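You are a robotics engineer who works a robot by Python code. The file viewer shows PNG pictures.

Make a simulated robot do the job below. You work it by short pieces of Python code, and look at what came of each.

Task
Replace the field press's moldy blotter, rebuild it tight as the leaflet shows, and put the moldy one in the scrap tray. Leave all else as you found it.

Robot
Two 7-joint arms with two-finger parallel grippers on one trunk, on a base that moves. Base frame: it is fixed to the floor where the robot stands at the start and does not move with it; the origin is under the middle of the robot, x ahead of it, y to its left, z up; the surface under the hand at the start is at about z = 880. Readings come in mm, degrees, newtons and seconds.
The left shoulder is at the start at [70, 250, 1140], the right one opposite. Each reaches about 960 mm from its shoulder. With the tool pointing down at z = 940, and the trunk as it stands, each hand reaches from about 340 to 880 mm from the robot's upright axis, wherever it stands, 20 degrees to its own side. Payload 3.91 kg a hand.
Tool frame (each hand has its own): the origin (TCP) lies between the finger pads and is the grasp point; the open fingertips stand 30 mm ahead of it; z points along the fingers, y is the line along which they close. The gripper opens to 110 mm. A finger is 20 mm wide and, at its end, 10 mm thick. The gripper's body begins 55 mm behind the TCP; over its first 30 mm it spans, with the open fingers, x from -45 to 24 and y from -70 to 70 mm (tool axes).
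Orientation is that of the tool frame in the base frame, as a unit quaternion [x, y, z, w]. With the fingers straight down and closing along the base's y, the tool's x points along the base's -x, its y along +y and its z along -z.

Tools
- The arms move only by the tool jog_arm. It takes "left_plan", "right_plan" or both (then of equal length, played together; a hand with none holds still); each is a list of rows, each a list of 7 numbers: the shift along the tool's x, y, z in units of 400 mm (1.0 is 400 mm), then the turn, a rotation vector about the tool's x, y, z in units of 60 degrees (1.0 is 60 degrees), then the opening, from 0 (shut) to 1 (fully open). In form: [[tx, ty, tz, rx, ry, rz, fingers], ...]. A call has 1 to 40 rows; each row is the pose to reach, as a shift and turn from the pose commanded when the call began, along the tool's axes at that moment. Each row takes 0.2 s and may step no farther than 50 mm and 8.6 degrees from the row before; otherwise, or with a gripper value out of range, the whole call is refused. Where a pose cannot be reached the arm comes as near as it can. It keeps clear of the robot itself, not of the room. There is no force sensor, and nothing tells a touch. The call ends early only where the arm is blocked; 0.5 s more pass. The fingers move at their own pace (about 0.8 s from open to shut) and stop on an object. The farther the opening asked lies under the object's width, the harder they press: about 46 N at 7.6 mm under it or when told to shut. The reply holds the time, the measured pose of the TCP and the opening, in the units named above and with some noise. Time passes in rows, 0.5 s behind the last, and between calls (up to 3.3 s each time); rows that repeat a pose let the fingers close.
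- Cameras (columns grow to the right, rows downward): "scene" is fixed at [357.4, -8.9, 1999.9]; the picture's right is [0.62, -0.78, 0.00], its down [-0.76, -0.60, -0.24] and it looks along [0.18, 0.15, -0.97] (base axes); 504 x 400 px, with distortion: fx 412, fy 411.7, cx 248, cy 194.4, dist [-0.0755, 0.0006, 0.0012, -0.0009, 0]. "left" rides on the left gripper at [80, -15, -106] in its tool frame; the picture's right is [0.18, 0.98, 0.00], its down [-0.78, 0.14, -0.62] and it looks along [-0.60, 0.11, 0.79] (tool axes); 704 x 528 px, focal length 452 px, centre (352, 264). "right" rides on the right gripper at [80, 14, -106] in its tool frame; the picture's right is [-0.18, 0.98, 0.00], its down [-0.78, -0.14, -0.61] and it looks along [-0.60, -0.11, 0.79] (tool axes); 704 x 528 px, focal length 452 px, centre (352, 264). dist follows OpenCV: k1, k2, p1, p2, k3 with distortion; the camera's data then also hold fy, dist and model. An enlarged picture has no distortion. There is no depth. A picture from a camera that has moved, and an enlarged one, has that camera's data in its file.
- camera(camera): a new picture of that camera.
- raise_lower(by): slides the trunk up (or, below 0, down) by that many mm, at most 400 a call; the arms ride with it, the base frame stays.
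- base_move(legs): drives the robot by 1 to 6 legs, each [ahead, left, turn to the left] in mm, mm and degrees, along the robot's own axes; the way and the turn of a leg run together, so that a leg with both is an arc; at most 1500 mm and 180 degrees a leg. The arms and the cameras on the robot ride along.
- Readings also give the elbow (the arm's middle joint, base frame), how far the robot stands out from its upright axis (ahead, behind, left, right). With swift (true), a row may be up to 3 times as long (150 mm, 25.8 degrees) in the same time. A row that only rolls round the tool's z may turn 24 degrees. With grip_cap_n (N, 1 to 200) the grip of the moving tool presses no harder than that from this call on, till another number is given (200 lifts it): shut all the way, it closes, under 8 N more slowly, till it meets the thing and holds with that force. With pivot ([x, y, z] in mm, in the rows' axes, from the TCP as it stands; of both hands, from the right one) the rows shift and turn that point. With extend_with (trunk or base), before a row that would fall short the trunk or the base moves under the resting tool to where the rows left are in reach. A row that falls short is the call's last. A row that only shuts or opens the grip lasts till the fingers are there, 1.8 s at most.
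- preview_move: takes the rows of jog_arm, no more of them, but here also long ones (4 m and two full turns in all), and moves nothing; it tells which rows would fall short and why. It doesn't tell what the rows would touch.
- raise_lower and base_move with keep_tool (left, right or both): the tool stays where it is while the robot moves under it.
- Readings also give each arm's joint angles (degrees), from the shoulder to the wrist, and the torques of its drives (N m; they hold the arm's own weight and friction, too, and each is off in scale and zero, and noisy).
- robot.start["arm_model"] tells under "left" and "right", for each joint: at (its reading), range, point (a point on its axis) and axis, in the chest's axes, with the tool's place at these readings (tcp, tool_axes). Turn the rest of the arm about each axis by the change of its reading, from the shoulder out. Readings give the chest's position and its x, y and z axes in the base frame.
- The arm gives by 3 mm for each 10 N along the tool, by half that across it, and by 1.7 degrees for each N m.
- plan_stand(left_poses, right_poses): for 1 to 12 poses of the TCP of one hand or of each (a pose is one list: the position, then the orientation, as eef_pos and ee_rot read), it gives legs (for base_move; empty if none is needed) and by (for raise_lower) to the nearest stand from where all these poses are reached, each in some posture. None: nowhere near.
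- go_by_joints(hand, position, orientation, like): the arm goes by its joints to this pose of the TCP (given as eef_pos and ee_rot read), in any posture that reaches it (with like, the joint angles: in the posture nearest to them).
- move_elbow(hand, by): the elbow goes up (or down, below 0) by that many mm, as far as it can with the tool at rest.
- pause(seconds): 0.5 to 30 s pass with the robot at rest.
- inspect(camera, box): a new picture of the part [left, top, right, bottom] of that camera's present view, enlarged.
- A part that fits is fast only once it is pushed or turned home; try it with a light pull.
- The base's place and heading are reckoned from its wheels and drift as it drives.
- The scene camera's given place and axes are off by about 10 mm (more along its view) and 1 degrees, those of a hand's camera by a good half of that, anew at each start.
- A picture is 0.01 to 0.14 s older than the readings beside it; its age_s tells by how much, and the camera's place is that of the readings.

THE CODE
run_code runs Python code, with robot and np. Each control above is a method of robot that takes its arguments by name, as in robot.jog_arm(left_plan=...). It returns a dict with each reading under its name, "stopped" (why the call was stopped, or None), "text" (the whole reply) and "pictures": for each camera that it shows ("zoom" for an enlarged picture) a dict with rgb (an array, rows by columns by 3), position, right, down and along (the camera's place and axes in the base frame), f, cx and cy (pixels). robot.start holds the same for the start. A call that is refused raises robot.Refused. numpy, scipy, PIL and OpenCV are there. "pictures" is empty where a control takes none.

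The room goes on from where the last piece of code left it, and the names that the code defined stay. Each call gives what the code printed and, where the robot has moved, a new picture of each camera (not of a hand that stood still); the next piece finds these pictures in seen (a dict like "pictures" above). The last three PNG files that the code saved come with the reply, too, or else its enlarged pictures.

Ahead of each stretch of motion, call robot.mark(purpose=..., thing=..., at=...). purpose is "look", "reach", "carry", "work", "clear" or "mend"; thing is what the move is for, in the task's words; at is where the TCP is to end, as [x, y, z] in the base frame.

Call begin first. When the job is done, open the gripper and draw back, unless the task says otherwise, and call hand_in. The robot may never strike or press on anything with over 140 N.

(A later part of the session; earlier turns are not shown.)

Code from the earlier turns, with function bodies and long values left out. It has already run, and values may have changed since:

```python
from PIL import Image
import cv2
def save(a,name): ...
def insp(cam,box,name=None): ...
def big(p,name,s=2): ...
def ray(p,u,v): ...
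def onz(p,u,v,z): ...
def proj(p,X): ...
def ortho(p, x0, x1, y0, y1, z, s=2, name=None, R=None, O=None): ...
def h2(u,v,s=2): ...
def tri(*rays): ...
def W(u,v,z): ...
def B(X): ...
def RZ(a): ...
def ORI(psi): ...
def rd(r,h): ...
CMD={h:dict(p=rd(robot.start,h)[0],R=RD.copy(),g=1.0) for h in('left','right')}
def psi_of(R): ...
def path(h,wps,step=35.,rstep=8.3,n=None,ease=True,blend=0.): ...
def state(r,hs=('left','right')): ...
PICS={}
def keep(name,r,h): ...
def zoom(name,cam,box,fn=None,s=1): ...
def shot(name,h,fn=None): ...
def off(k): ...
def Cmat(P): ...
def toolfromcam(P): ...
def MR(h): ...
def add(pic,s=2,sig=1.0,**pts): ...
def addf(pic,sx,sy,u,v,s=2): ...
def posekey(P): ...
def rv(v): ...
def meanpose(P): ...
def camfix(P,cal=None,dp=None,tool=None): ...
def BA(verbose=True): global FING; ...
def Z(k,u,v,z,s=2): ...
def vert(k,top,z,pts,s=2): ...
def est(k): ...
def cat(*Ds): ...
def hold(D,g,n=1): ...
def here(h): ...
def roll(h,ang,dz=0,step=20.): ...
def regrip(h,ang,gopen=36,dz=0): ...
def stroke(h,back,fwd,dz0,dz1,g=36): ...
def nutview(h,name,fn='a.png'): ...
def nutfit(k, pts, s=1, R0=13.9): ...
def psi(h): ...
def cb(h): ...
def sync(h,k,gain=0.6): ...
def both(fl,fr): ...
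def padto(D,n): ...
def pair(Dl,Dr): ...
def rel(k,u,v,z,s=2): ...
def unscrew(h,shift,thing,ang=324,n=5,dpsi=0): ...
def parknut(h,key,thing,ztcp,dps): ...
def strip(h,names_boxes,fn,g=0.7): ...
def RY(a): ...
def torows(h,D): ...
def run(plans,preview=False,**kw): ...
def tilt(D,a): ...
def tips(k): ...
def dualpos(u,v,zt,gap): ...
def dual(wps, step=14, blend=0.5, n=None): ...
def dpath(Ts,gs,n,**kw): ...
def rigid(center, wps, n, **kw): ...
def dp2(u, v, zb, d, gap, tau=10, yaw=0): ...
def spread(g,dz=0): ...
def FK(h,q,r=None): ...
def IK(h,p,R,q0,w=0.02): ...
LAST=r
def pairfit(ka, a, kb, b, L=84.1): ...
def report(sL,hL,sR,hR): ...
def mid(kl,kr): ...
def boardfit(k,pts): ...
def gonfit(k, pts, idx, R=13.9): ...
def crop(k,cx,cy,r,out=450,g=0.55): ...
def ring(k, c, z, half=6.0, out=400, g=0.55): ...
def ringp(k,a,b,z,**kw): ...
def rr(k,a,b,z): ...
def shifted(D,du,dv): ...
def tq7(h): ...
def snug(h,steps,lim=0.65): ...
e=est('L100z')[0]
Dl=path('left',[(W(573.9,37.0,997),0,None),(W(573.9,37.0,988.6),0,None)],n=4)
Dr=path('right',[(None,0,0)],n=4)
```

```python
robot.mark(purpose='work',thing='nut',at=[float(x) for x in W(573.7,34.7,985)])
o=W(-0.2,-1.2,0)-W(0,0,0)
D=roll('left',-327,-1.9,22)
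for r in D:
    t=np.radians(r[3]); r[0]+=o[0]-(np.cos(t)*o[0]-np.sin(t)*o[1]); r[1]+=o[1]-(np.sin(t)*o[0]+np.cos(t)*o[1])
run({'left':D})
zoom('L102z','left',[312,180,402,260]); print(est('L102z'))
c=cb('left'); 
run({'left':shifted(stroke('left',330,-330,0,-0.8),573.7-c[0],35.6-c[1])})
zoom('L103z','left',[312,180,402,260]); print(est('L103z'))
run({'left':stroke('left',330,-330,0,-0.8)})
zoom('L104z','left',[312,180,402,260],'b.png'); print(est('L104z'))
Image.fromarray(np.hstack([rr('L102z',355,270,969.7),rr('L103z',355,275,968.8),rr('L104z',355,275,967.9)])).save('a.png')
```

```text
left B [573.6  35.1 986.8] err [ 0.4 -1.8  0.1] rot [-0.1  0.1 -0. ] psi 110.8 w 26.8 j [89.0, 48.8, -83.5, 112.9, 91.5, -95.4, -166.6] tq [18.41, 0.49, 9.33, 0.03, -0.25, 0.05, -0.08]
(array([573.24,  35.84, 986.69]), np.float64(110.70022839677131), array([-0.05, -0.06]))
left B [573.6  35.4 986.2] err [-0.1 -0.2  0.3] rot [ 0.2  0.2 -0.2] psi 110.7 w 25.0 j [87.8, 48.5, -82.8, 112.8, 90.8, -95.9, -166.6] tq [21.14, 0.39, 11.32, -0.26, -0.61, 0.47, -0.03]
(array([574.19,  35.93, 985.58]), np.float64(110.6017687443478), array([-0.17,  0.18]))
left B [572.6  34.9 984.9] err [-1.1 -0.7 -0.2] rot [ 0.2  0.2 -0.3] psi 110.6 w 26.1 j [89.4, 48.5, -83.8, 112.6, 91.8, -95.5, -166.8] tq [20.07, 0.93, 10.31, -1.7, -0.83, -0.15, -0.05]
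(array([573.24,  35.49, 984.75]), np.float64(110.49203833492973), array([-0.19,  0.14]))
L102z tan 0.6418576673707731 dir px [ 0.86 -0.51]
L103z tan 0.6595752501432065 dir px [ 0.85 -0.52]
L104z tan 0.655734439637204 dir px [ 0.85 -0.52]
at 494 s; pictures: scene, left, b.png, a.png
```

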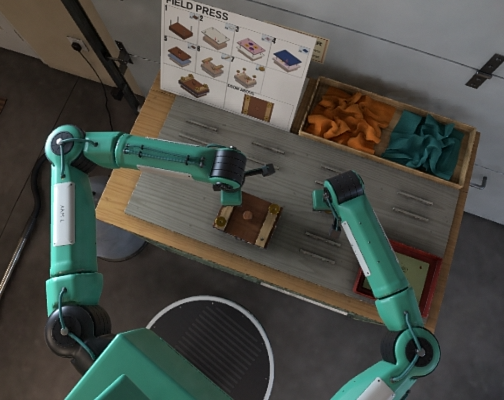

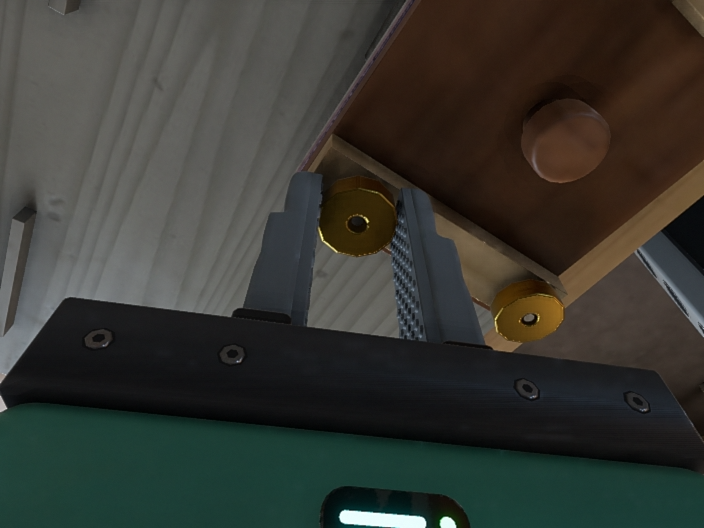

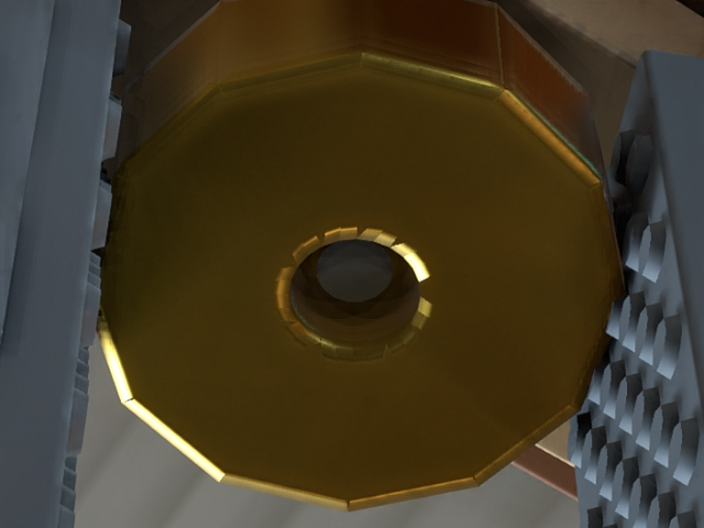

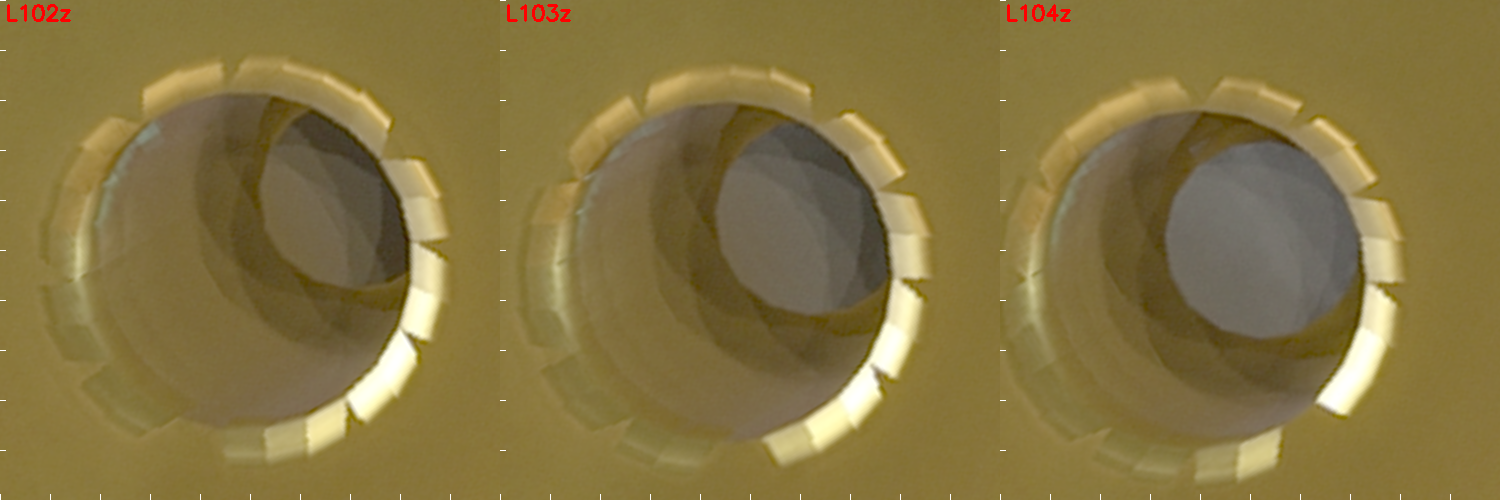

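```python
run({'left':stroke('left',330,-330,0,-0.6)})
print(tq7('left'))
zoom('L105z','left',[312,180,402,260])
Image.fromarray(rr('L105z',355,290,967.0)).save('a.png')
if tq7('left')<0.1:
    run({'left':stroke('left',330,-100,0,-0.1)})
    print(tq7('left'))
zoom('L106z','left',[312,180,402,260],'b.png'); print(est('L106z'))
Image.fromarray(np.hstack([rr('L105z',355,290,967.0),rr('L106z',355,290,966.8)])).save('a.png')
```

```text
left B [571.7  34.  984.4] err [-2.  -1.6 -0.1] rot [ 0.2  0.2 -0.3] psi 110.6 w 26.4 j [88.9, 48.5, -83.6, 112.6, 91.4, -95.6, -166.8] tq [21.59, 1.08, 11.17, -1.02, -0.9, -0.18, -0.06]
0.03
L105z tan 0.6661381515592467 dir px [ 0.85 -0.52]
left B [573.3  34.8 983.8] err [-0.4 -0.8 -0.6] rot [ 0. -0. -0.] psi -19.2 w 25.1 j [88.9, 48.6, -84.2, 112.8, 91.0, -94.7, 63.4] tq [21.05, 0.92, 11.3, -0.35, -0.42, 0.06, -0.06]
0.03
(array([573.69,  35.22, 983.54]), np.float64(-19.23928909971895), array([-0.  ,  0.05]))
L105z tan 0.6661381515592467 dir px [ 0.85 -0.52]
L106z tan 0.6563221341910325 dir px [-0.16  0.99]
at 508 s; pictures: scene, left, b.png, a.png
```

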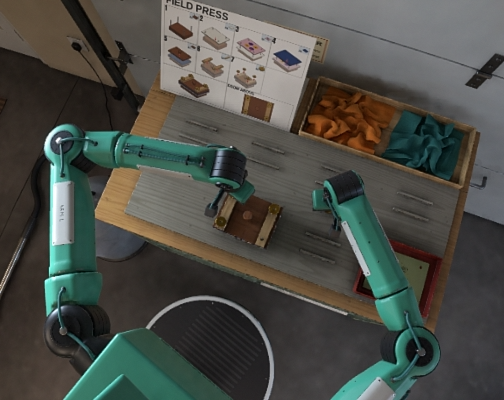

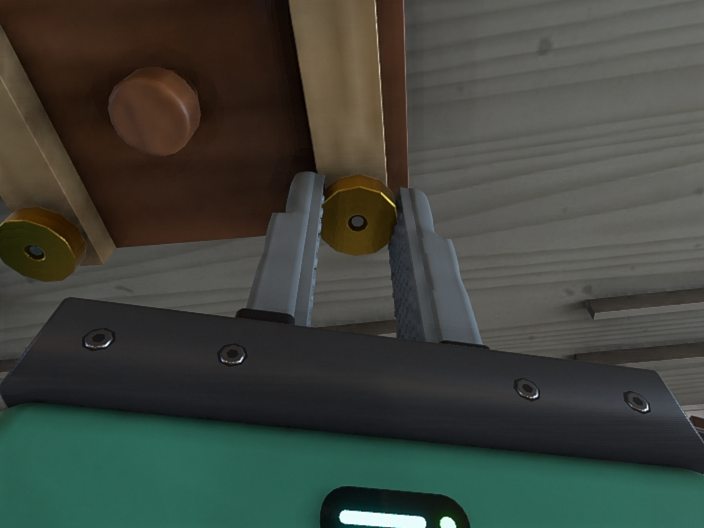

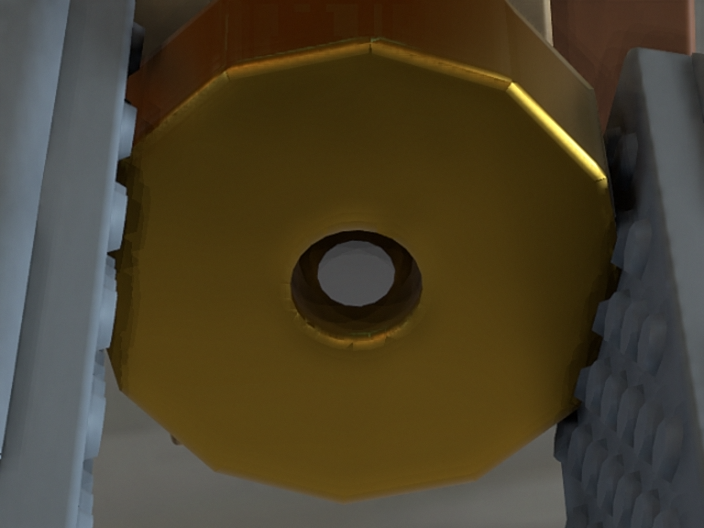

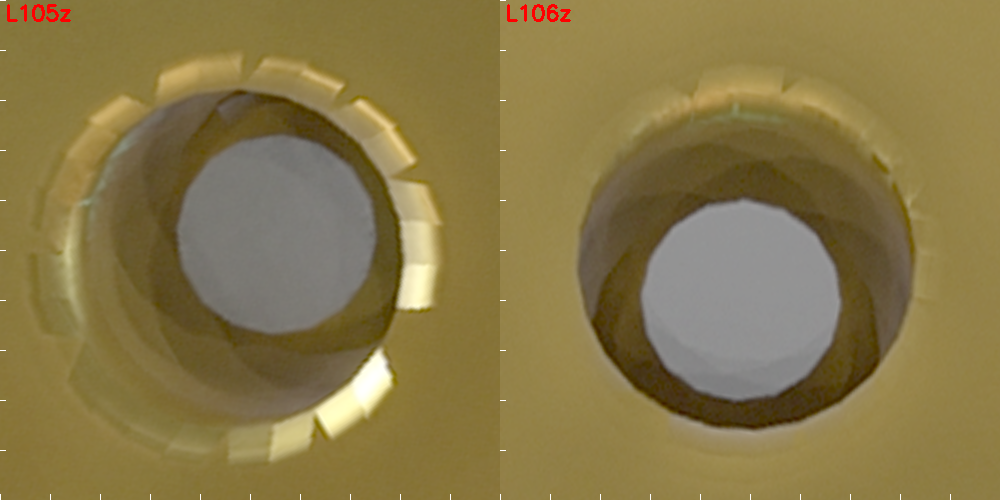

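```python
def snug(h,nmax=12,lim=0.55):
    pk=0; tot=0
    for i in range(nmax):
        t=tq7(h); a=22 if pk<0.11 else 12
        j=LAST[h+'_joint angles'][6]
        if (h=='right' and j+a>170) or (h=='left' and j-a<-170): print('wrist limit'); return False
        run({h:np.array([np.r_[CMD[h]['p'],-a,0]])}); tot+=a
        t=tq7(h)
        if t>lim: print('tight',t,tot); return True
        if pk>0.25 and t<pk-0.06: print('slips',pk,t,tot); return True
        pk=max(pk,t)
    return False
ok=snug('left',10)
zoom('L107z','left',[312,180,402,260],'b.png'); print(est('L107z'),ok)
Image.fromarray(rr('L107z',355,285,966.6)).save('a.png')
```

```text
left B [573.2  34.6 983.8] err [-0.5 -1.  -0.6] rot [-0.   0.2  0.2] psi -41.0 w 25.1 j [89.4, 48.7, -84.7, 112.8, 91.3, -94.5, 41.5] tq [19.85, 1.48, 10.39, 0.13, -0.4, -0.17, -0.13]
left B [572.9  34.5 983.8] err [-0.8 -1.1 -0.6] rot [-0.1  0.1  0.3] psi -62.8 w 25.1 j [89.8, 48.7, -85.0, 112.7, 91.6, -94.3, 19.8] tq [20.74, 2.38, 9.98, -0.76, -0.67, -0.66, -0.23]
left B [572.9  34.6 983.9] err [-0.8 -1.  -0.5] rot [-0.1  0.2  1.1] psi -74.0 w 25.0 j [89.4, 48.6, -84.6, 112.5, 91.7, -94.7, 8.4] tq [20.25, 1.23, 10.71, -0.89, -1.16, 0.06, -0.52]
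left B [572.8  34.6 983.9] err [-0.9 -1.  -0.5] rot [0.  0.3 1.1] psi -86.1 w 25.0 j [89.1, 48.5, -84.1, 112.6, 91.5, -95.1, -3.5] tq [22.01, 0.69, 11.18, -0.05, -0.7, 0.05, -0.56]
left B [573.3  34.7 982.9] err [-0.4 -0.9 -1.5] rot [-0.4  0.2  1. ] psi -98.1 w 26.3 j [89.3, 48.8, -84.6, 112.8, 91.4, -94.3, -15.6] tq [20.61, 0.45, 10.09, 0.28, -0.42, -0.17, -0.54]
left B [573.   34.7 984.2] err [-0.7 -0.9 -0.2] rot [-0.   0.1  0.7] psi -110.4 w 26.9 j [89.0, 48.7, -84.2, 112.7, 91.3, -94.7, -28.0] tq [19.77, -0.67, 10.58, -0.54, -0.35, 0.57, -0.24]
slips 0.53 0.21 92
(array([573.46,  35.31, 983.76]), np.float64(-110.61824746318864), array([-0.13, -0.05])) True
L107z tan 0.6658847713785139 dir px [-0.98 -0.19]
at 512 s; pictures: scene, left, b.png, a.png
```

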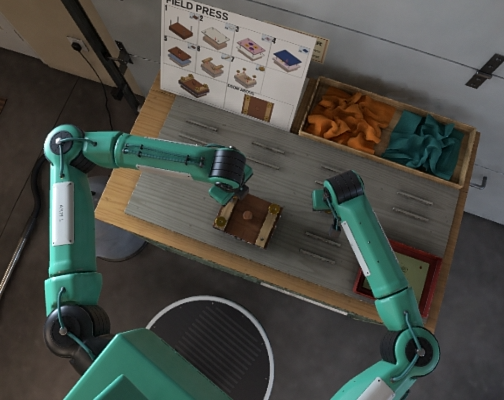

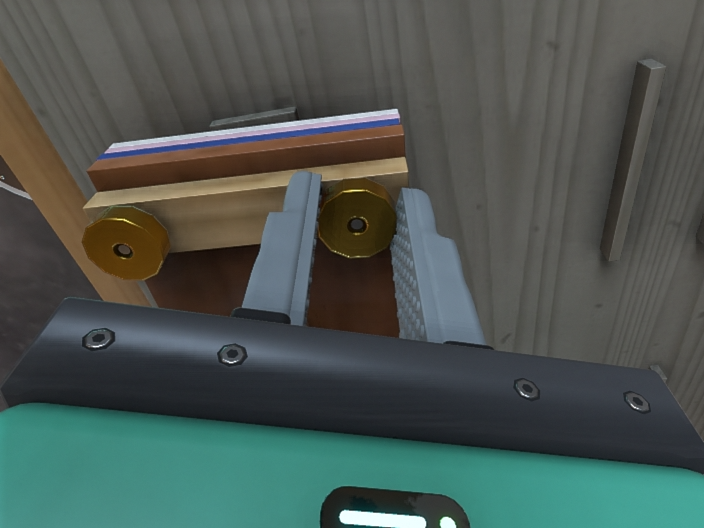

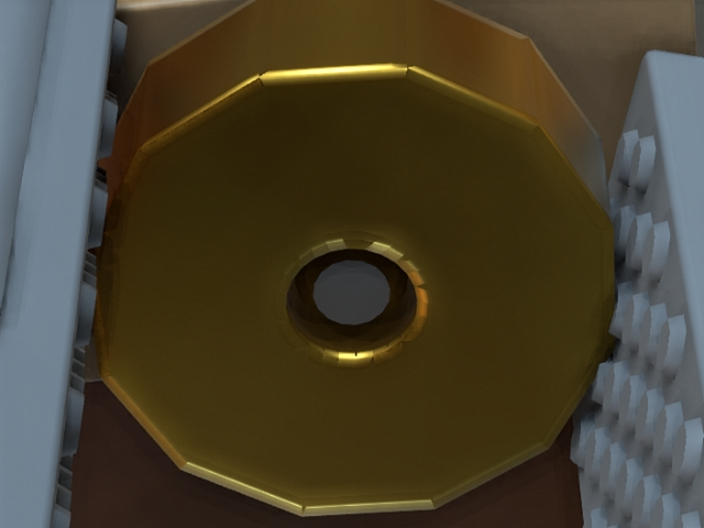

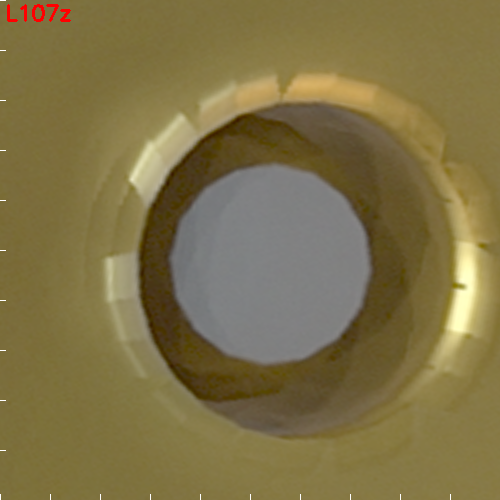

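```python
robot.mark(purpose='clear',thing='nut',at=[float(x) for x in W(530,250,1070)])
run({'left':path('left',[(None,0,42)],n=1)})
robot.mark(purpose='carry',thing='nut',at=[float(x) for x in W(483.5,-78,1022)])
Dl=path('left',[(W(573.7,35.6,1020),0,None),(W(530,250,1070),0,70)],step=32,blend=1.5)
Dr=path('right',[(W(633.3,-221.6,965),0,None),(W(560,-150,1024),14,None),(W(484,-79.5,1022),16,None)],step=24,blend=1.5)
print(len(Dl),len(Dr))
run(pair(Dl,Dr))
shot('R108','right')
print(est('R108'))
zoom('R108z','right',[285,120,405,250],'a.png')
```

```text
left B [574.4  34.5 983.5] err [ 0.7 -1.1 -0.9] rot [-0.1  0.2  0.1] psi -111.1 w 41.7 j [89.0, 48.6, -84.2, 112.5, 91.3, -94.7, -28.6] tq [19.38, 0.59, 9.93, 0.5, 0.14, 0.08, -0.06]
10 13
left B [ 530.8  249.7 1069.4] err [ 0.8 -0.3 -0.6] rot [-0.1  0.3 -0.1] psi -111.3 w 70.0 j [96.4, 80.3, -76.5, 123.4, 102.2, -105.7, -47.8] tq [10.8, -1.14, 8.7, -0.95, 0.06, 0.07, -0.04]
right B [ 484.9  -78.  1021.9] err [ 0.9  1.5 -0.1] rot [0.  0.  0.4] psi 52.1 w 25.1 j [93.0, 8.5, -82.9, 99.3, -85.9, 96.9, -159.4] tq [25.54, 1.56, 11.2, -0.08, -0.25, 0.35, 0.6]
(array([ 484.64,  -78.8 , 1021.18]), np.float64(52.19709454279045), array([-0.09, -0.08]))
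at 516 s; pictures: scene, right, left, a.png
```

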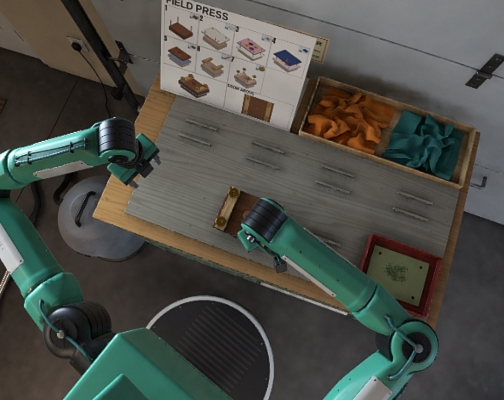

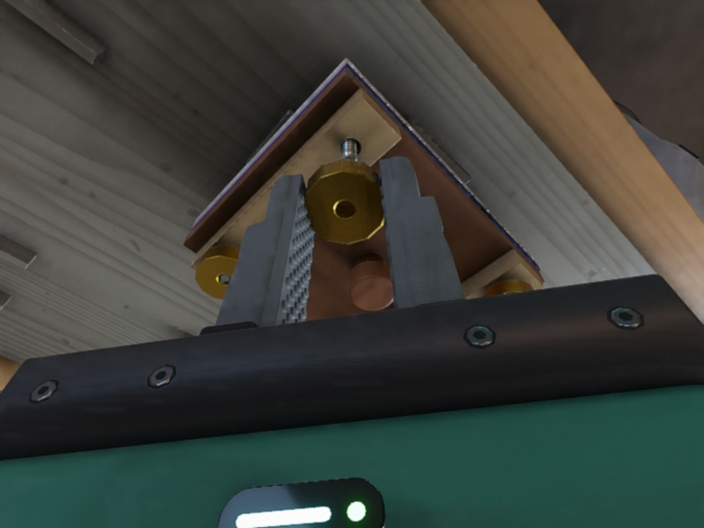

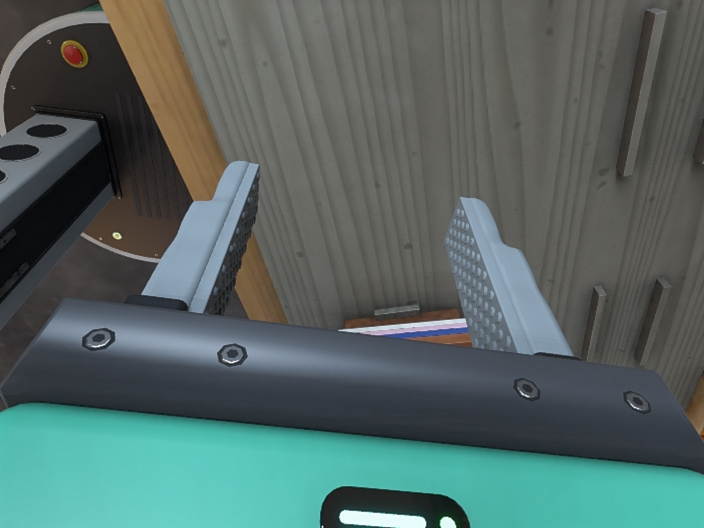

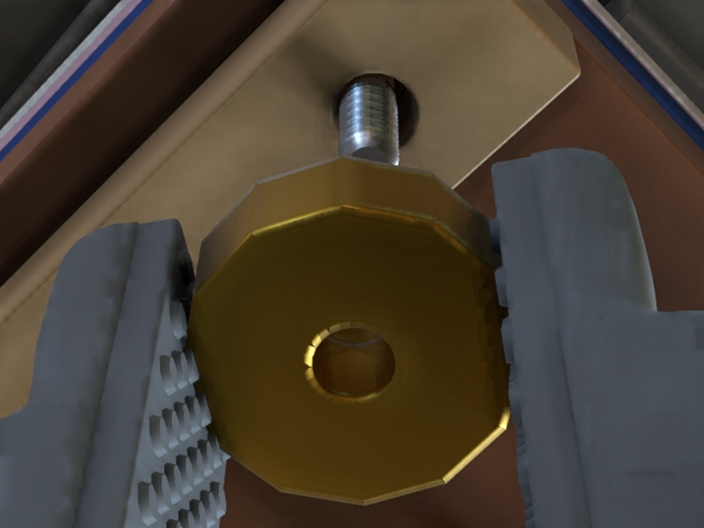

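```python
e=est('R108z')[0]
print(e,'nut',Z('R108z',353,363,e[2]-18.1,1),'tip',Z('R108z',370,166,965.5,1),'stud',Z('R108z',368,110,952,1), 'BR',Z('R108',223,279,965.5,1))
print(cb('right'))
```

```text
[ 484.64  -78.8  1021.18] nut [ 484.53  -79.08 1003.08] tip [483.74 -77.92 965.5 ] stud [483.89 -78.06 952.  ] BR [568.97 -82.47 965.5 ]
[ 484.   -79.5 1022. ]
at 516 s; pictures: none, as the robot has not moved
```

```python
robot.mark(purpose='carry',thing='nut',at=[float(x) for x in W(483.8,-77.8,999.5)])
run({'right':path('right',[(W(483.8,-79.2,999.8),0,None)],n=3)})
zoom('R109z','right',[285,120,405,250],'a.png'); shot('R109','right')
e=est('R109z')[0]
print(e,est('R109')[0],'nut',Z('R109z',353,363,e[2]-18.1,1))
```

```text
right B [483.7 -76.9 999.3] err [-0.1  2.3 -0.5] rot [0.  0.  0.4] psi 52.1 w 25.1 j [91.3, 8.7, -84.4, 100.0, -87.8, 95.4, -159.2] tq [25.59, 2.18, 11.33, 0.08, -0.23, 0.29, 0.56]
[483.17 -77.02 998.61] [483.17 -77.02 998.61] nut [483.08 -77.26 980.51]
at 517 s; pictures: scene, right, a.png
```

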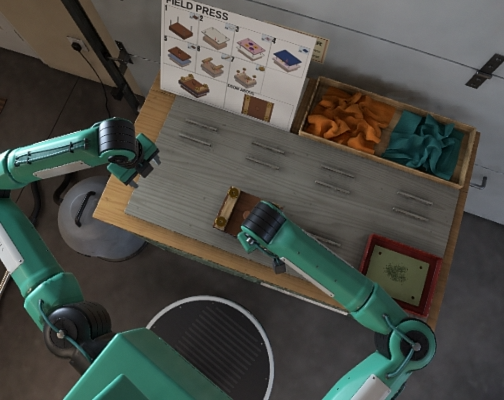

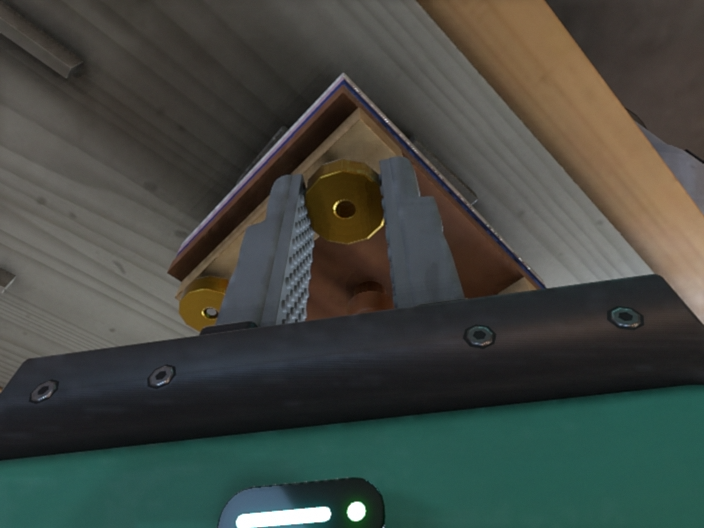

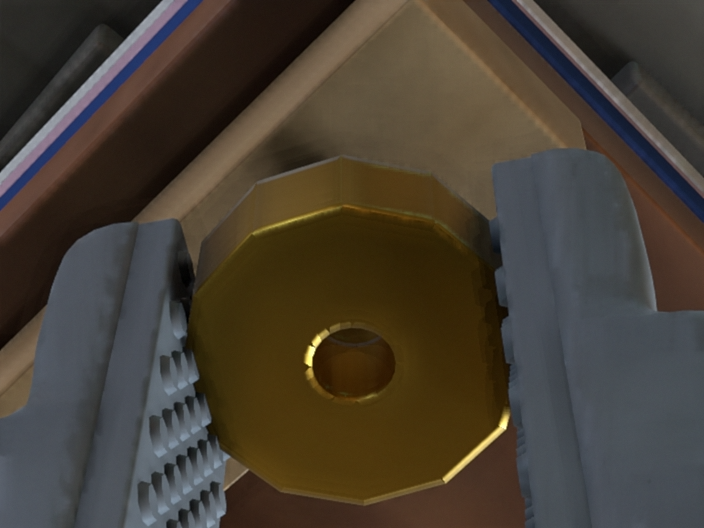

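```python
robot.mark(purpose='carry',thing='nut',at=[float(x) for x in W(483.8,-77.8,989.5)])
run({'right':path('right',[(W(484.0,-79.6,998),0,None),(W(484.0,-79.6,990),0,None)],n=4)})
zoom('R110z','right',[285,120,405,250],'a.png'); print(est('R110z'))
```

```text
right B [484.1 -76.4 989.6] err [ 0.1  3.2 -0.4] rot [ 0.3 -0.   0.4] psi 52.1 w 25.1 j [90.5, 8.9, -85.0, 100.2, -88.7, 94.6, -159.3] tq [25.78, 2.47, 10.28, 0.27, -0.27, 1.07, 0.63]
(array([483.49, -76.9 , 989.28]), np.float64(52.22421794218228), array([0.03, 0.2 ]))
at 518 s; pictures: scene, right, a.png
```

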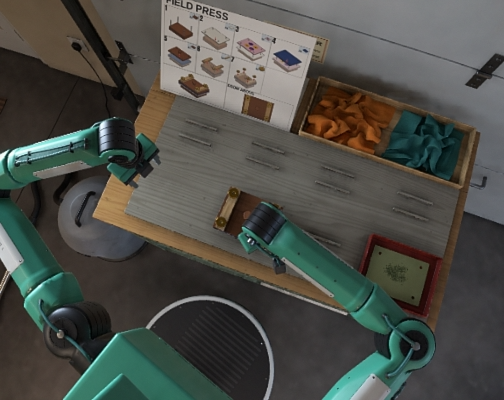

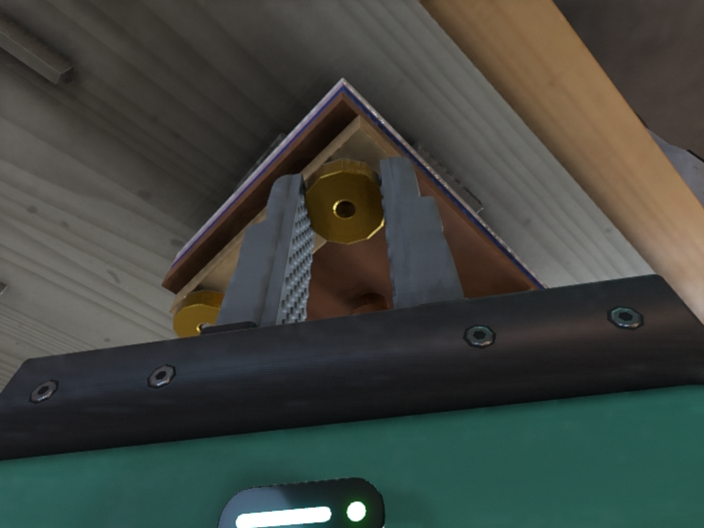

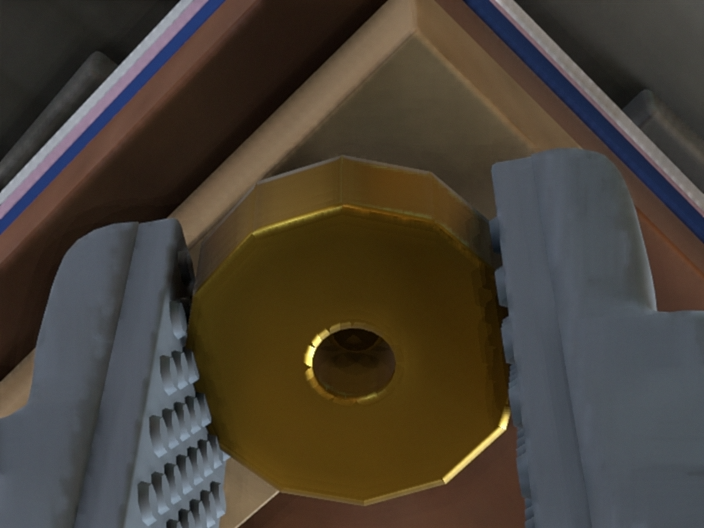

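```python
robot.mark(purpose='work',thing='nut',at=[float(x) for x in W(483.7,-77.5,985)])
run({'right':shifted(roll('right',-325,-2.2,22),-0.2,0.9)})
zoom('R111z','right',[300,170,390,250]); print(est('R111z'))
run({'right':stroke('right',330,-330,0,-0.9)})
zoom('R112z','right',[300,170,390,250]); print(est('R112z'))
run({'right':stroke('right',330,-330,0,-0.9)})
zoom('R113z','right',[300,170,390,250],'b.png'); print(est('R113z'))
Image.fromarray(np.hstack([rr('R111z',356,275,969.7),rr('R112z',356,275,968.8),rr('R113z',356,275,967.9)])).save('a.png')
```

```text
right B [485. -78. 988.] err [1.2 0.7 0.2] rot [0.3 0.  0.3] psi 87.0 w 25.1 j [93.7, 8.9, -89.0, 100.0, -86.2, 90.7, 165.5] tq [26.09, 1.5, 11.32, -0.9, -0.43, 0.11, 0.58]
(array([484.31, -78.06, 987.83]), np.float64(87.17010691447197), array([-0.09,  0.2 ]))
right B [484.5 -78.4 987.6] err [0.7 0.3 0.7] rot [ 0.1  0.2 -0. ] psi 86.7 w 26.2 j [94.5, 8.9, -89.7, 99.9, -85.3, 90.1, 165.8] tq [24.27, 1.32, 9.77, -0.06, -0.32, 0.04, 0.58]
(array([483.5 , -78.41, 987.43]), np.float64(86.78069041425924), array([-0.22,  0.08]))
right B [484.4 -78.5 986.8] err [0.6 0.2 0.8] rot [ 0.2 -0.   0.3] psi 87.0 w 26.2 j [93.3, 9.0, -88.6, 100.1, -86.6, 91.0, 165.7] tq [25.99, 3.28, 11.15, -1.0, -0.48, 0.47, 0.55]
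(array([483.94, -78.49, 986.15]), np.float64(87.09987203352327), array([0.03, 0.19]))
R111z tan 0.6647382742559658 dir px [0.97 0.23]
R112z tan 0.6617343824688476 dir px [0.97 0.24]
R113z tan 0.6693170042641308 dir px [0.97 0.23]
at 538 s; pictures: scene, right, b.png, a.png
```

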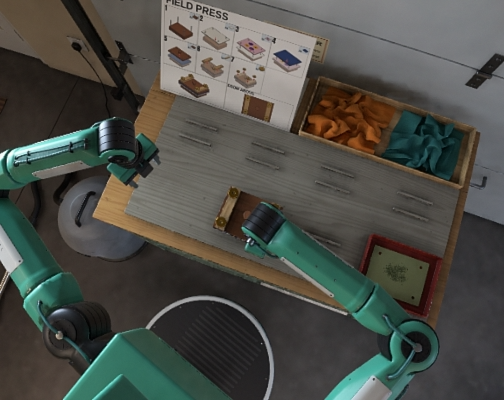

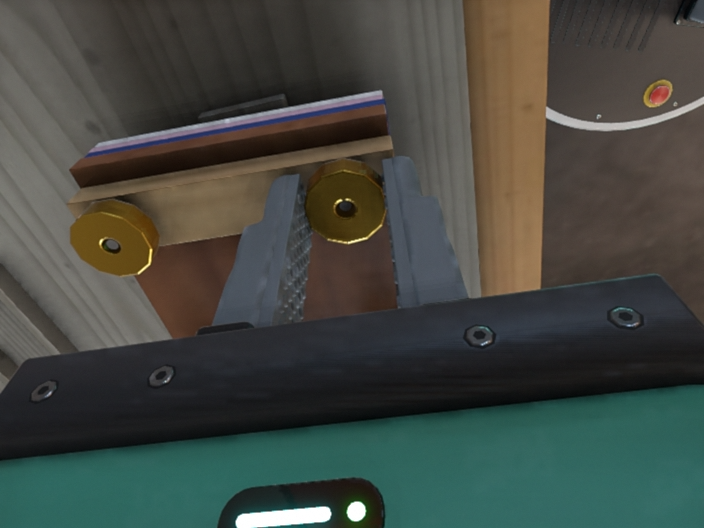

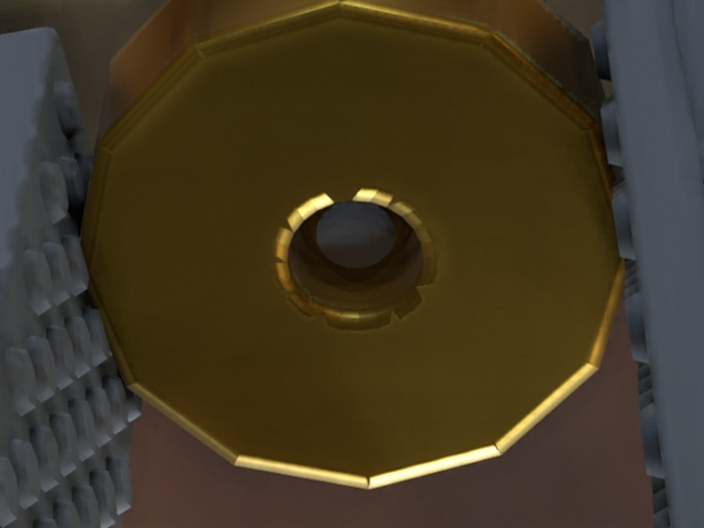

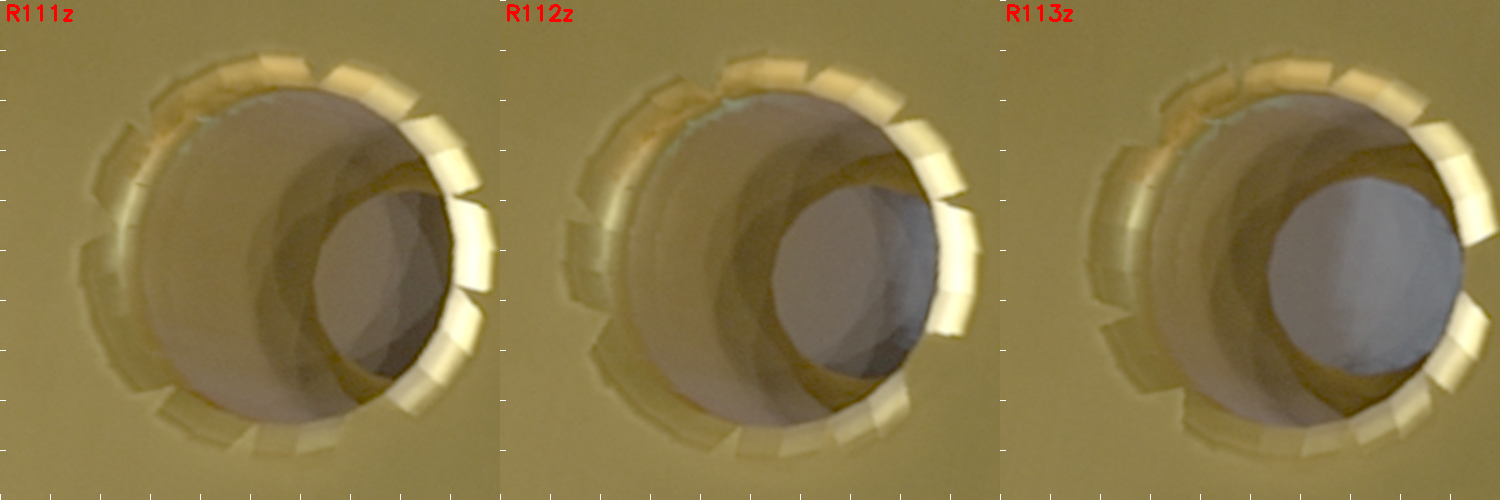

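```python
run({'right':stroke('right',330,-330,0,-0.9)})
print(tq7('right'))
zoom('R114z','right',[300,170,390,250])
run({'right':stroke('right',300,-44,-0.3,-0.1)})
print(tq7('right'))
ok=snug('right',12,lim=0.5)
zoom('R115z','right',[300,170,390,250],'b.png'); print(est('R115z'),ok)
Image.fromarray(np.hstack([rr('R114z',356,265,967.0),rr('R115z',356,270,966.6)])).save('a.png')
```

```text
right B [484.1 -76.3 984.6] err [ 0.3  2.4 -0.5] rot [ 0.1 -0.1  0.3] psi 87.0 w 25.1 j [93.5, 8.9, -89.2, 100.2, -86.6, 90.6, 165.8] tq [25.83, 2.06, 10.84, 0.56, -0.09, 0.4, 0.59]
0.029999999999999916
right B [483.8 -76.2 984.6] err [ 0.   2.5 -0.1] rot [-0.   0.3  0.1] psi -17.1 w 26.7 j [90.4, 8.7, -85.9, 100.0, -88.9, 94.0, -90.1] tq [24.74, 1.3, 10.53, 0.13, -0.35, -0.06, 0.57]
0.009999999999999898
right B [483.8 -76.2 984.5] err [ 0.   2.5 -0.2] rot [-0.1  0.3 -0.2] psi -39.5 w 26.7 j [90.4, 8.7, -86.0, 100.0, -88.9, 93.9, -67.8] tq [25.12, 1.51, 10.43, 0.16, -0.4, -0.07, 0.67]
right B [483.8 -76.2 984.5] err [ 0.   2.5 -0.2] rot [0.1 0.2 0. ] psi -61.2 w 26.7 j [90.5, 8.7, -86.1, 100.0, -88.8, 93.7, -45.9] tq [24.69, 1.39, 10.41, 0.22, -0.41, -0.12, 0.62]
right B [484.1 -76.3 984.4] err [ 0.3  2.4 -0.3] rot [0.2 0.1 0.3] psi -82.9 w 26.7 j [90.6, 8.8, -86.2, 100.1, -88.8, 93.5, -24.3] tq [25.27, 2.78, 11.31, -0.19, -0.69, 0.15, 0.54]
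right B [484.2 -76.4 984.4] err [ 0.4  2.3 -0.3] rot [0.1 0.1 0.2] psi -105.1 w 26.7 j [90.7, 8.8, -86.7, 100.1, -88.8, 93.0, -2.0] tq [26.25, 1.67, 12.03, -0.04, -0.48, 0.0, 0.62]
right B [484.2 -76.4 984.3] err [ 0.4  2.3 -0.4] rot [0.1 0.  0.4] psi -126.9 w 26.7 j [90.9, 8.8, -86.9, 100.1, -88.8, 92.9, 19.6] tq [25.68, 1.45, 11.9, -0.08, -0.36, -0.06, 0.56]
right B [483.7 -76.1 984.3] err [-0.1  2.6 -0.4] rot [ 0.  -0.1  0.7] psi -148.5 w 26.7 j [91.0, 8.9, -87.0, 100.3, -88.7, 92.8, 41.6] tq [25.79, 2.24, 11.31, 0.22, -0.21, 0.31, 0.82]
right B [484.  -76.1 984.3] err [ 0.2  2.6 -0.4] rot [0.1 0.1 1. ] psi -160.2 w 26.6 j [91.0, 8.9, -87.0, 100.1, -88.6, 92.7, 53.0] tq [25.83, 2.83, 11.28, -0.98, -0.63, 0.7, 1.0]
right B [484.  -76.2 984.3] err [ 0.2  2.5 -0.4] rot [0.2 0.1 0.5] psi -172.7 w 26.7 j [91.0, 8.9, -87.1, 100.1, -88.4, 92.6, 65.4] tq [25.97, 3.43, 10.99, 0.03, -0.45, 0.89, 0.72]
slips 0.43999999999999995 0.15999999999999992 156
(array([483.98, -76.82, 983.85]), np.float64(-172.66891600087513), array([-0.11,  0.26])) True
R114z tan 0.6617424931986008 dir px [0.97 0.23]
R115z tan 0.6633710433970946 dir px [ 0.07 -1.  ]
at 556 s; pictures: scene, right, b.png, a.png
```

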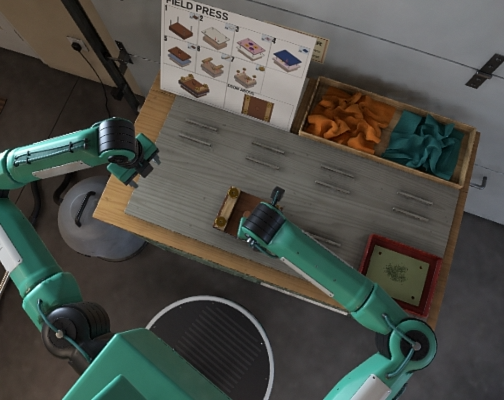

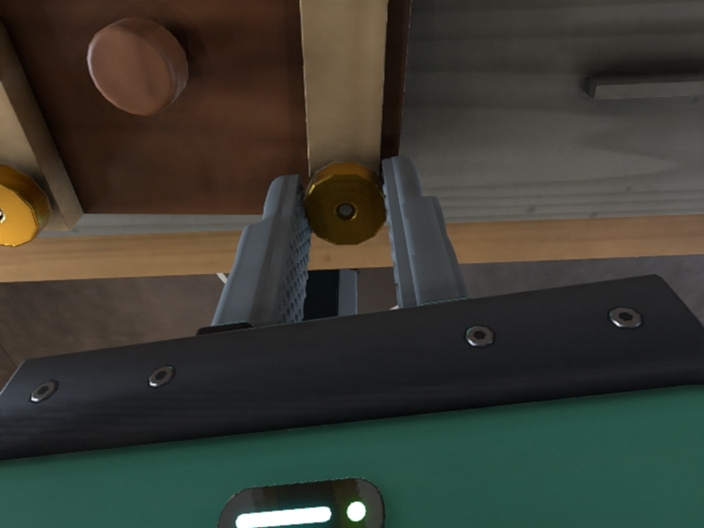

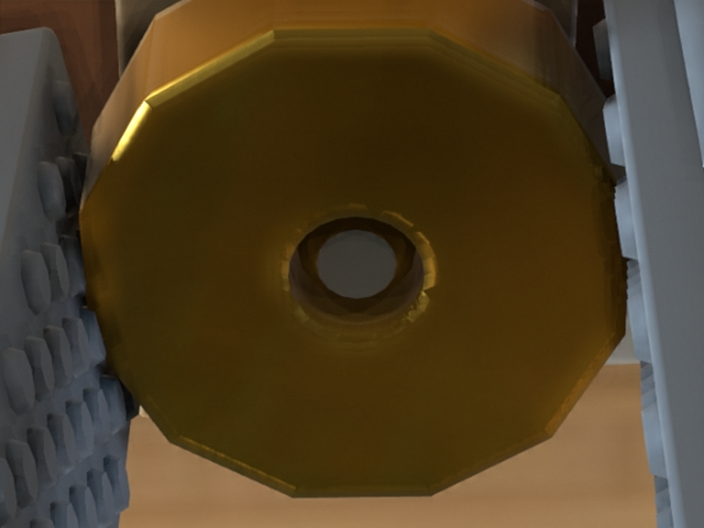

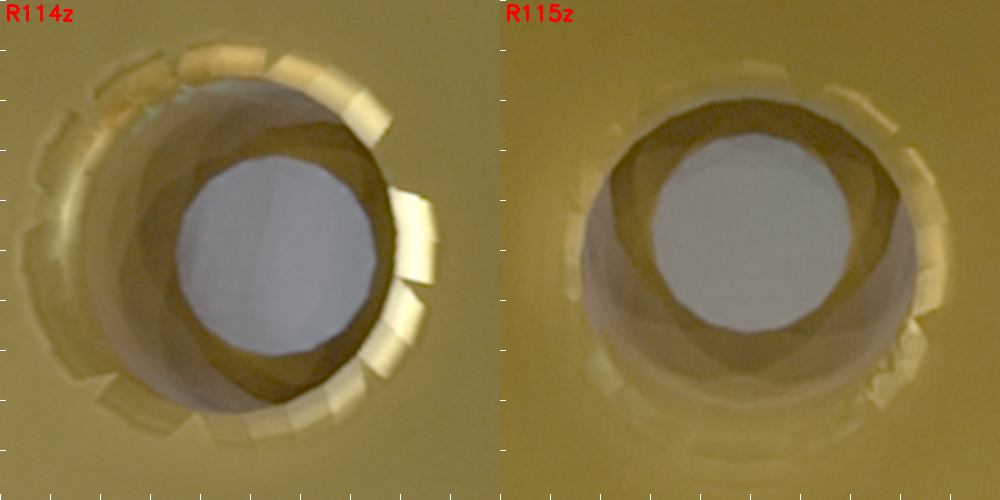

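```python
run({'right':np.array([np.r_[CMD['right']['p'],-9,0],np.r_[CMD['right']['p'],-18,0]])})
zoom('R116z','right',[300,170,390,250],'b.png'); print(est('R116z'),tq7('right'))
Image.fromarray(np.hstack([rr('R115z',356,270,966.6),rr('R116z',356,270,966.6)])).save('a.png')
```

```text
right B [484.  -76.3 984.3] err [ 0.2  2.4 -0.4] rot [0.2 0.4 0.9] psi -190.4 w 24.8 j [91.2, 8.9, -87.2, 100.1, -88.3, 92.5, 83.1] tq [25.5, 1.87, 11.02, -0.16, -0.02, 0.58, 0.89]
(array([483.24, -77.04, 984.2 ]), np.float64(-190.2642251349118), array([-0.33,  0.19])) 0.32999999999999996
R115z tan 0.6633710433970946 dir px [ 0.07 -1.  ]
R116z tan 0.6615355421038507 dir px [ 0.36 -0.93]
at 557 s; pictures: scene, right, b.png, a.png
```

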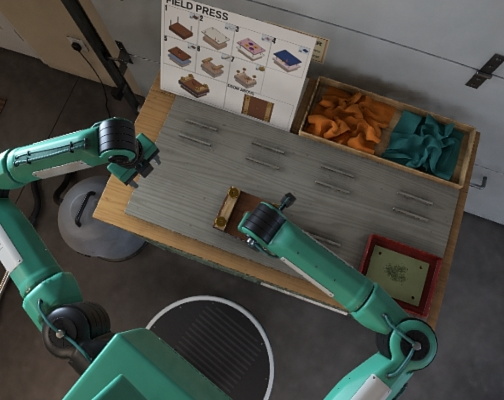

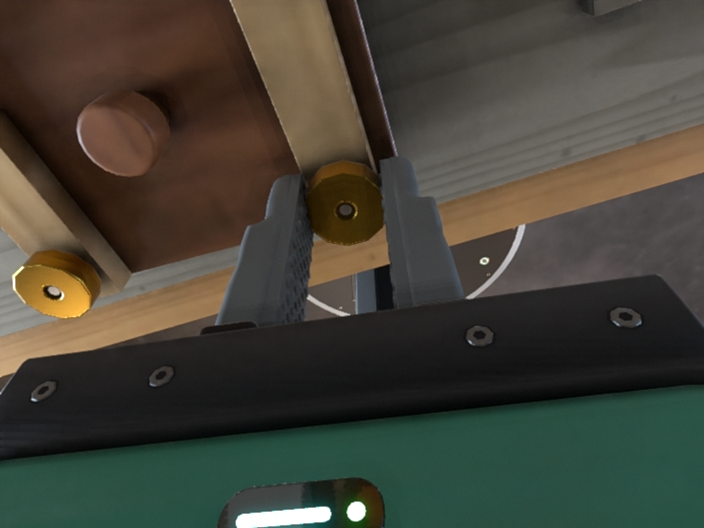

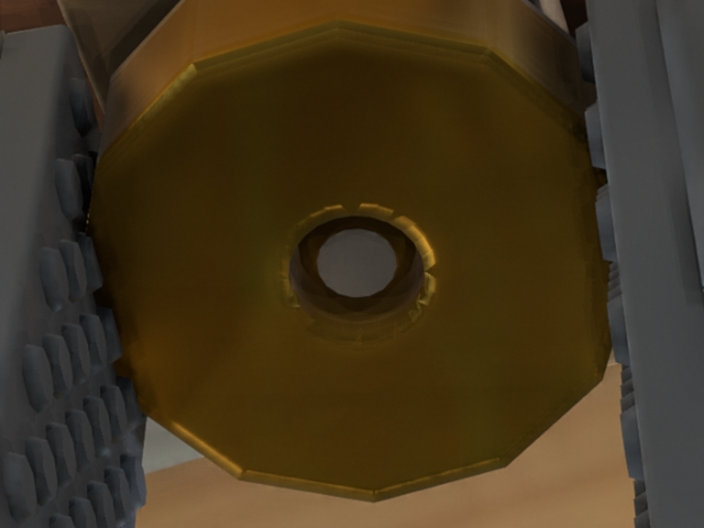

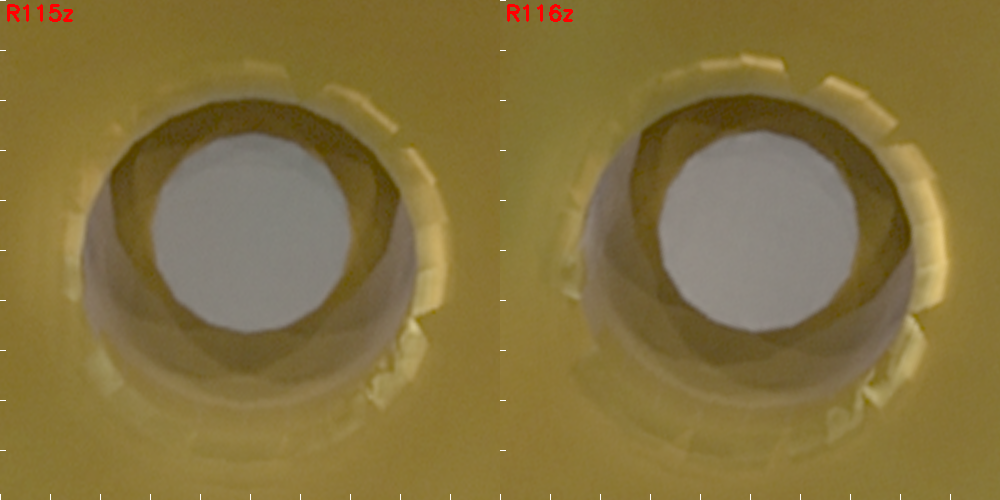

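```python
import inspect as _i
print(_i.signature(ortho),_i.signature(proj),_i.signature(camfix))
shot('S117','scene')
def benchimg(k,z,u0=380,u1=900,v0=-620,v1=400,s=1.3):
    pic=camfix(PICS[k]) if False else PICS[k]
    # fit pixel<->bench map from a grid of pixels
    H,Wd=pic['rgb'].shape[:2]
    g=np.array([(a,b) for a in np.linspace(60,Wd-10,16) for b in np.linspace(20,H-20,14)])
    P=np.array([Z(k,a,b,z,1)[:2] for a,b in g])
    def F(p):
        x=(p[...,0]-600)/500; y=p[...,1]/500
        return np.stack([x**i*y**j for i in range(6) for j in range(6-i)],-1)
    C=np.linalg.lstsq(F(P),g,rcond=None)[0]
    uu,vv=np.meshgrid(np.arange(u1,u0,-1/s),np.arange(v1,v0,-1/s),indexing='ij')
    M=F(np.stack([uu,vv],-1))@C
    im=cv2.remap(pic['rgb'],M[...,0].astype(np.float32),M[...,1].astype(np.float32),cv2.INTER_CUBIC)
    im=(255*(im/255.)**0.75).astype(np.uint8)
    for u in range(400,901,100):
        y=int((u1-u)*s); cv2.line(im,(0,y),(12,y),(255,255,0),1); cv2.putText(im,str(u),(14,y+4),0,0.4,(255,255,0),1)
    for v in range(-600,401,100):
        x=int((v1-v)*s); cv2.line(im,(x,0),(x,12),(255,255,0),1); cv2.putText(im,str(v),(x-12,24),0,0.4,(255,255,0),1)
    return im
print(PICS['S0']['rgb'].shape,PICS['S0']['f'],PICS['S117']['f'])
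Image.fromarray(benchimg('S0',897)).save('a.png'); Image.fromarray(benchimg('S117',897)).save('b.png')
```

```text
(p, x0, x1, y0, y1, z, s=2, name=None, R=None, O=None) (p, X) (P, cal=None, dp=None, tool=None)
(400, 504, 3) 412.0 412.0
at 557 s; pictures: a.png, b.png
```

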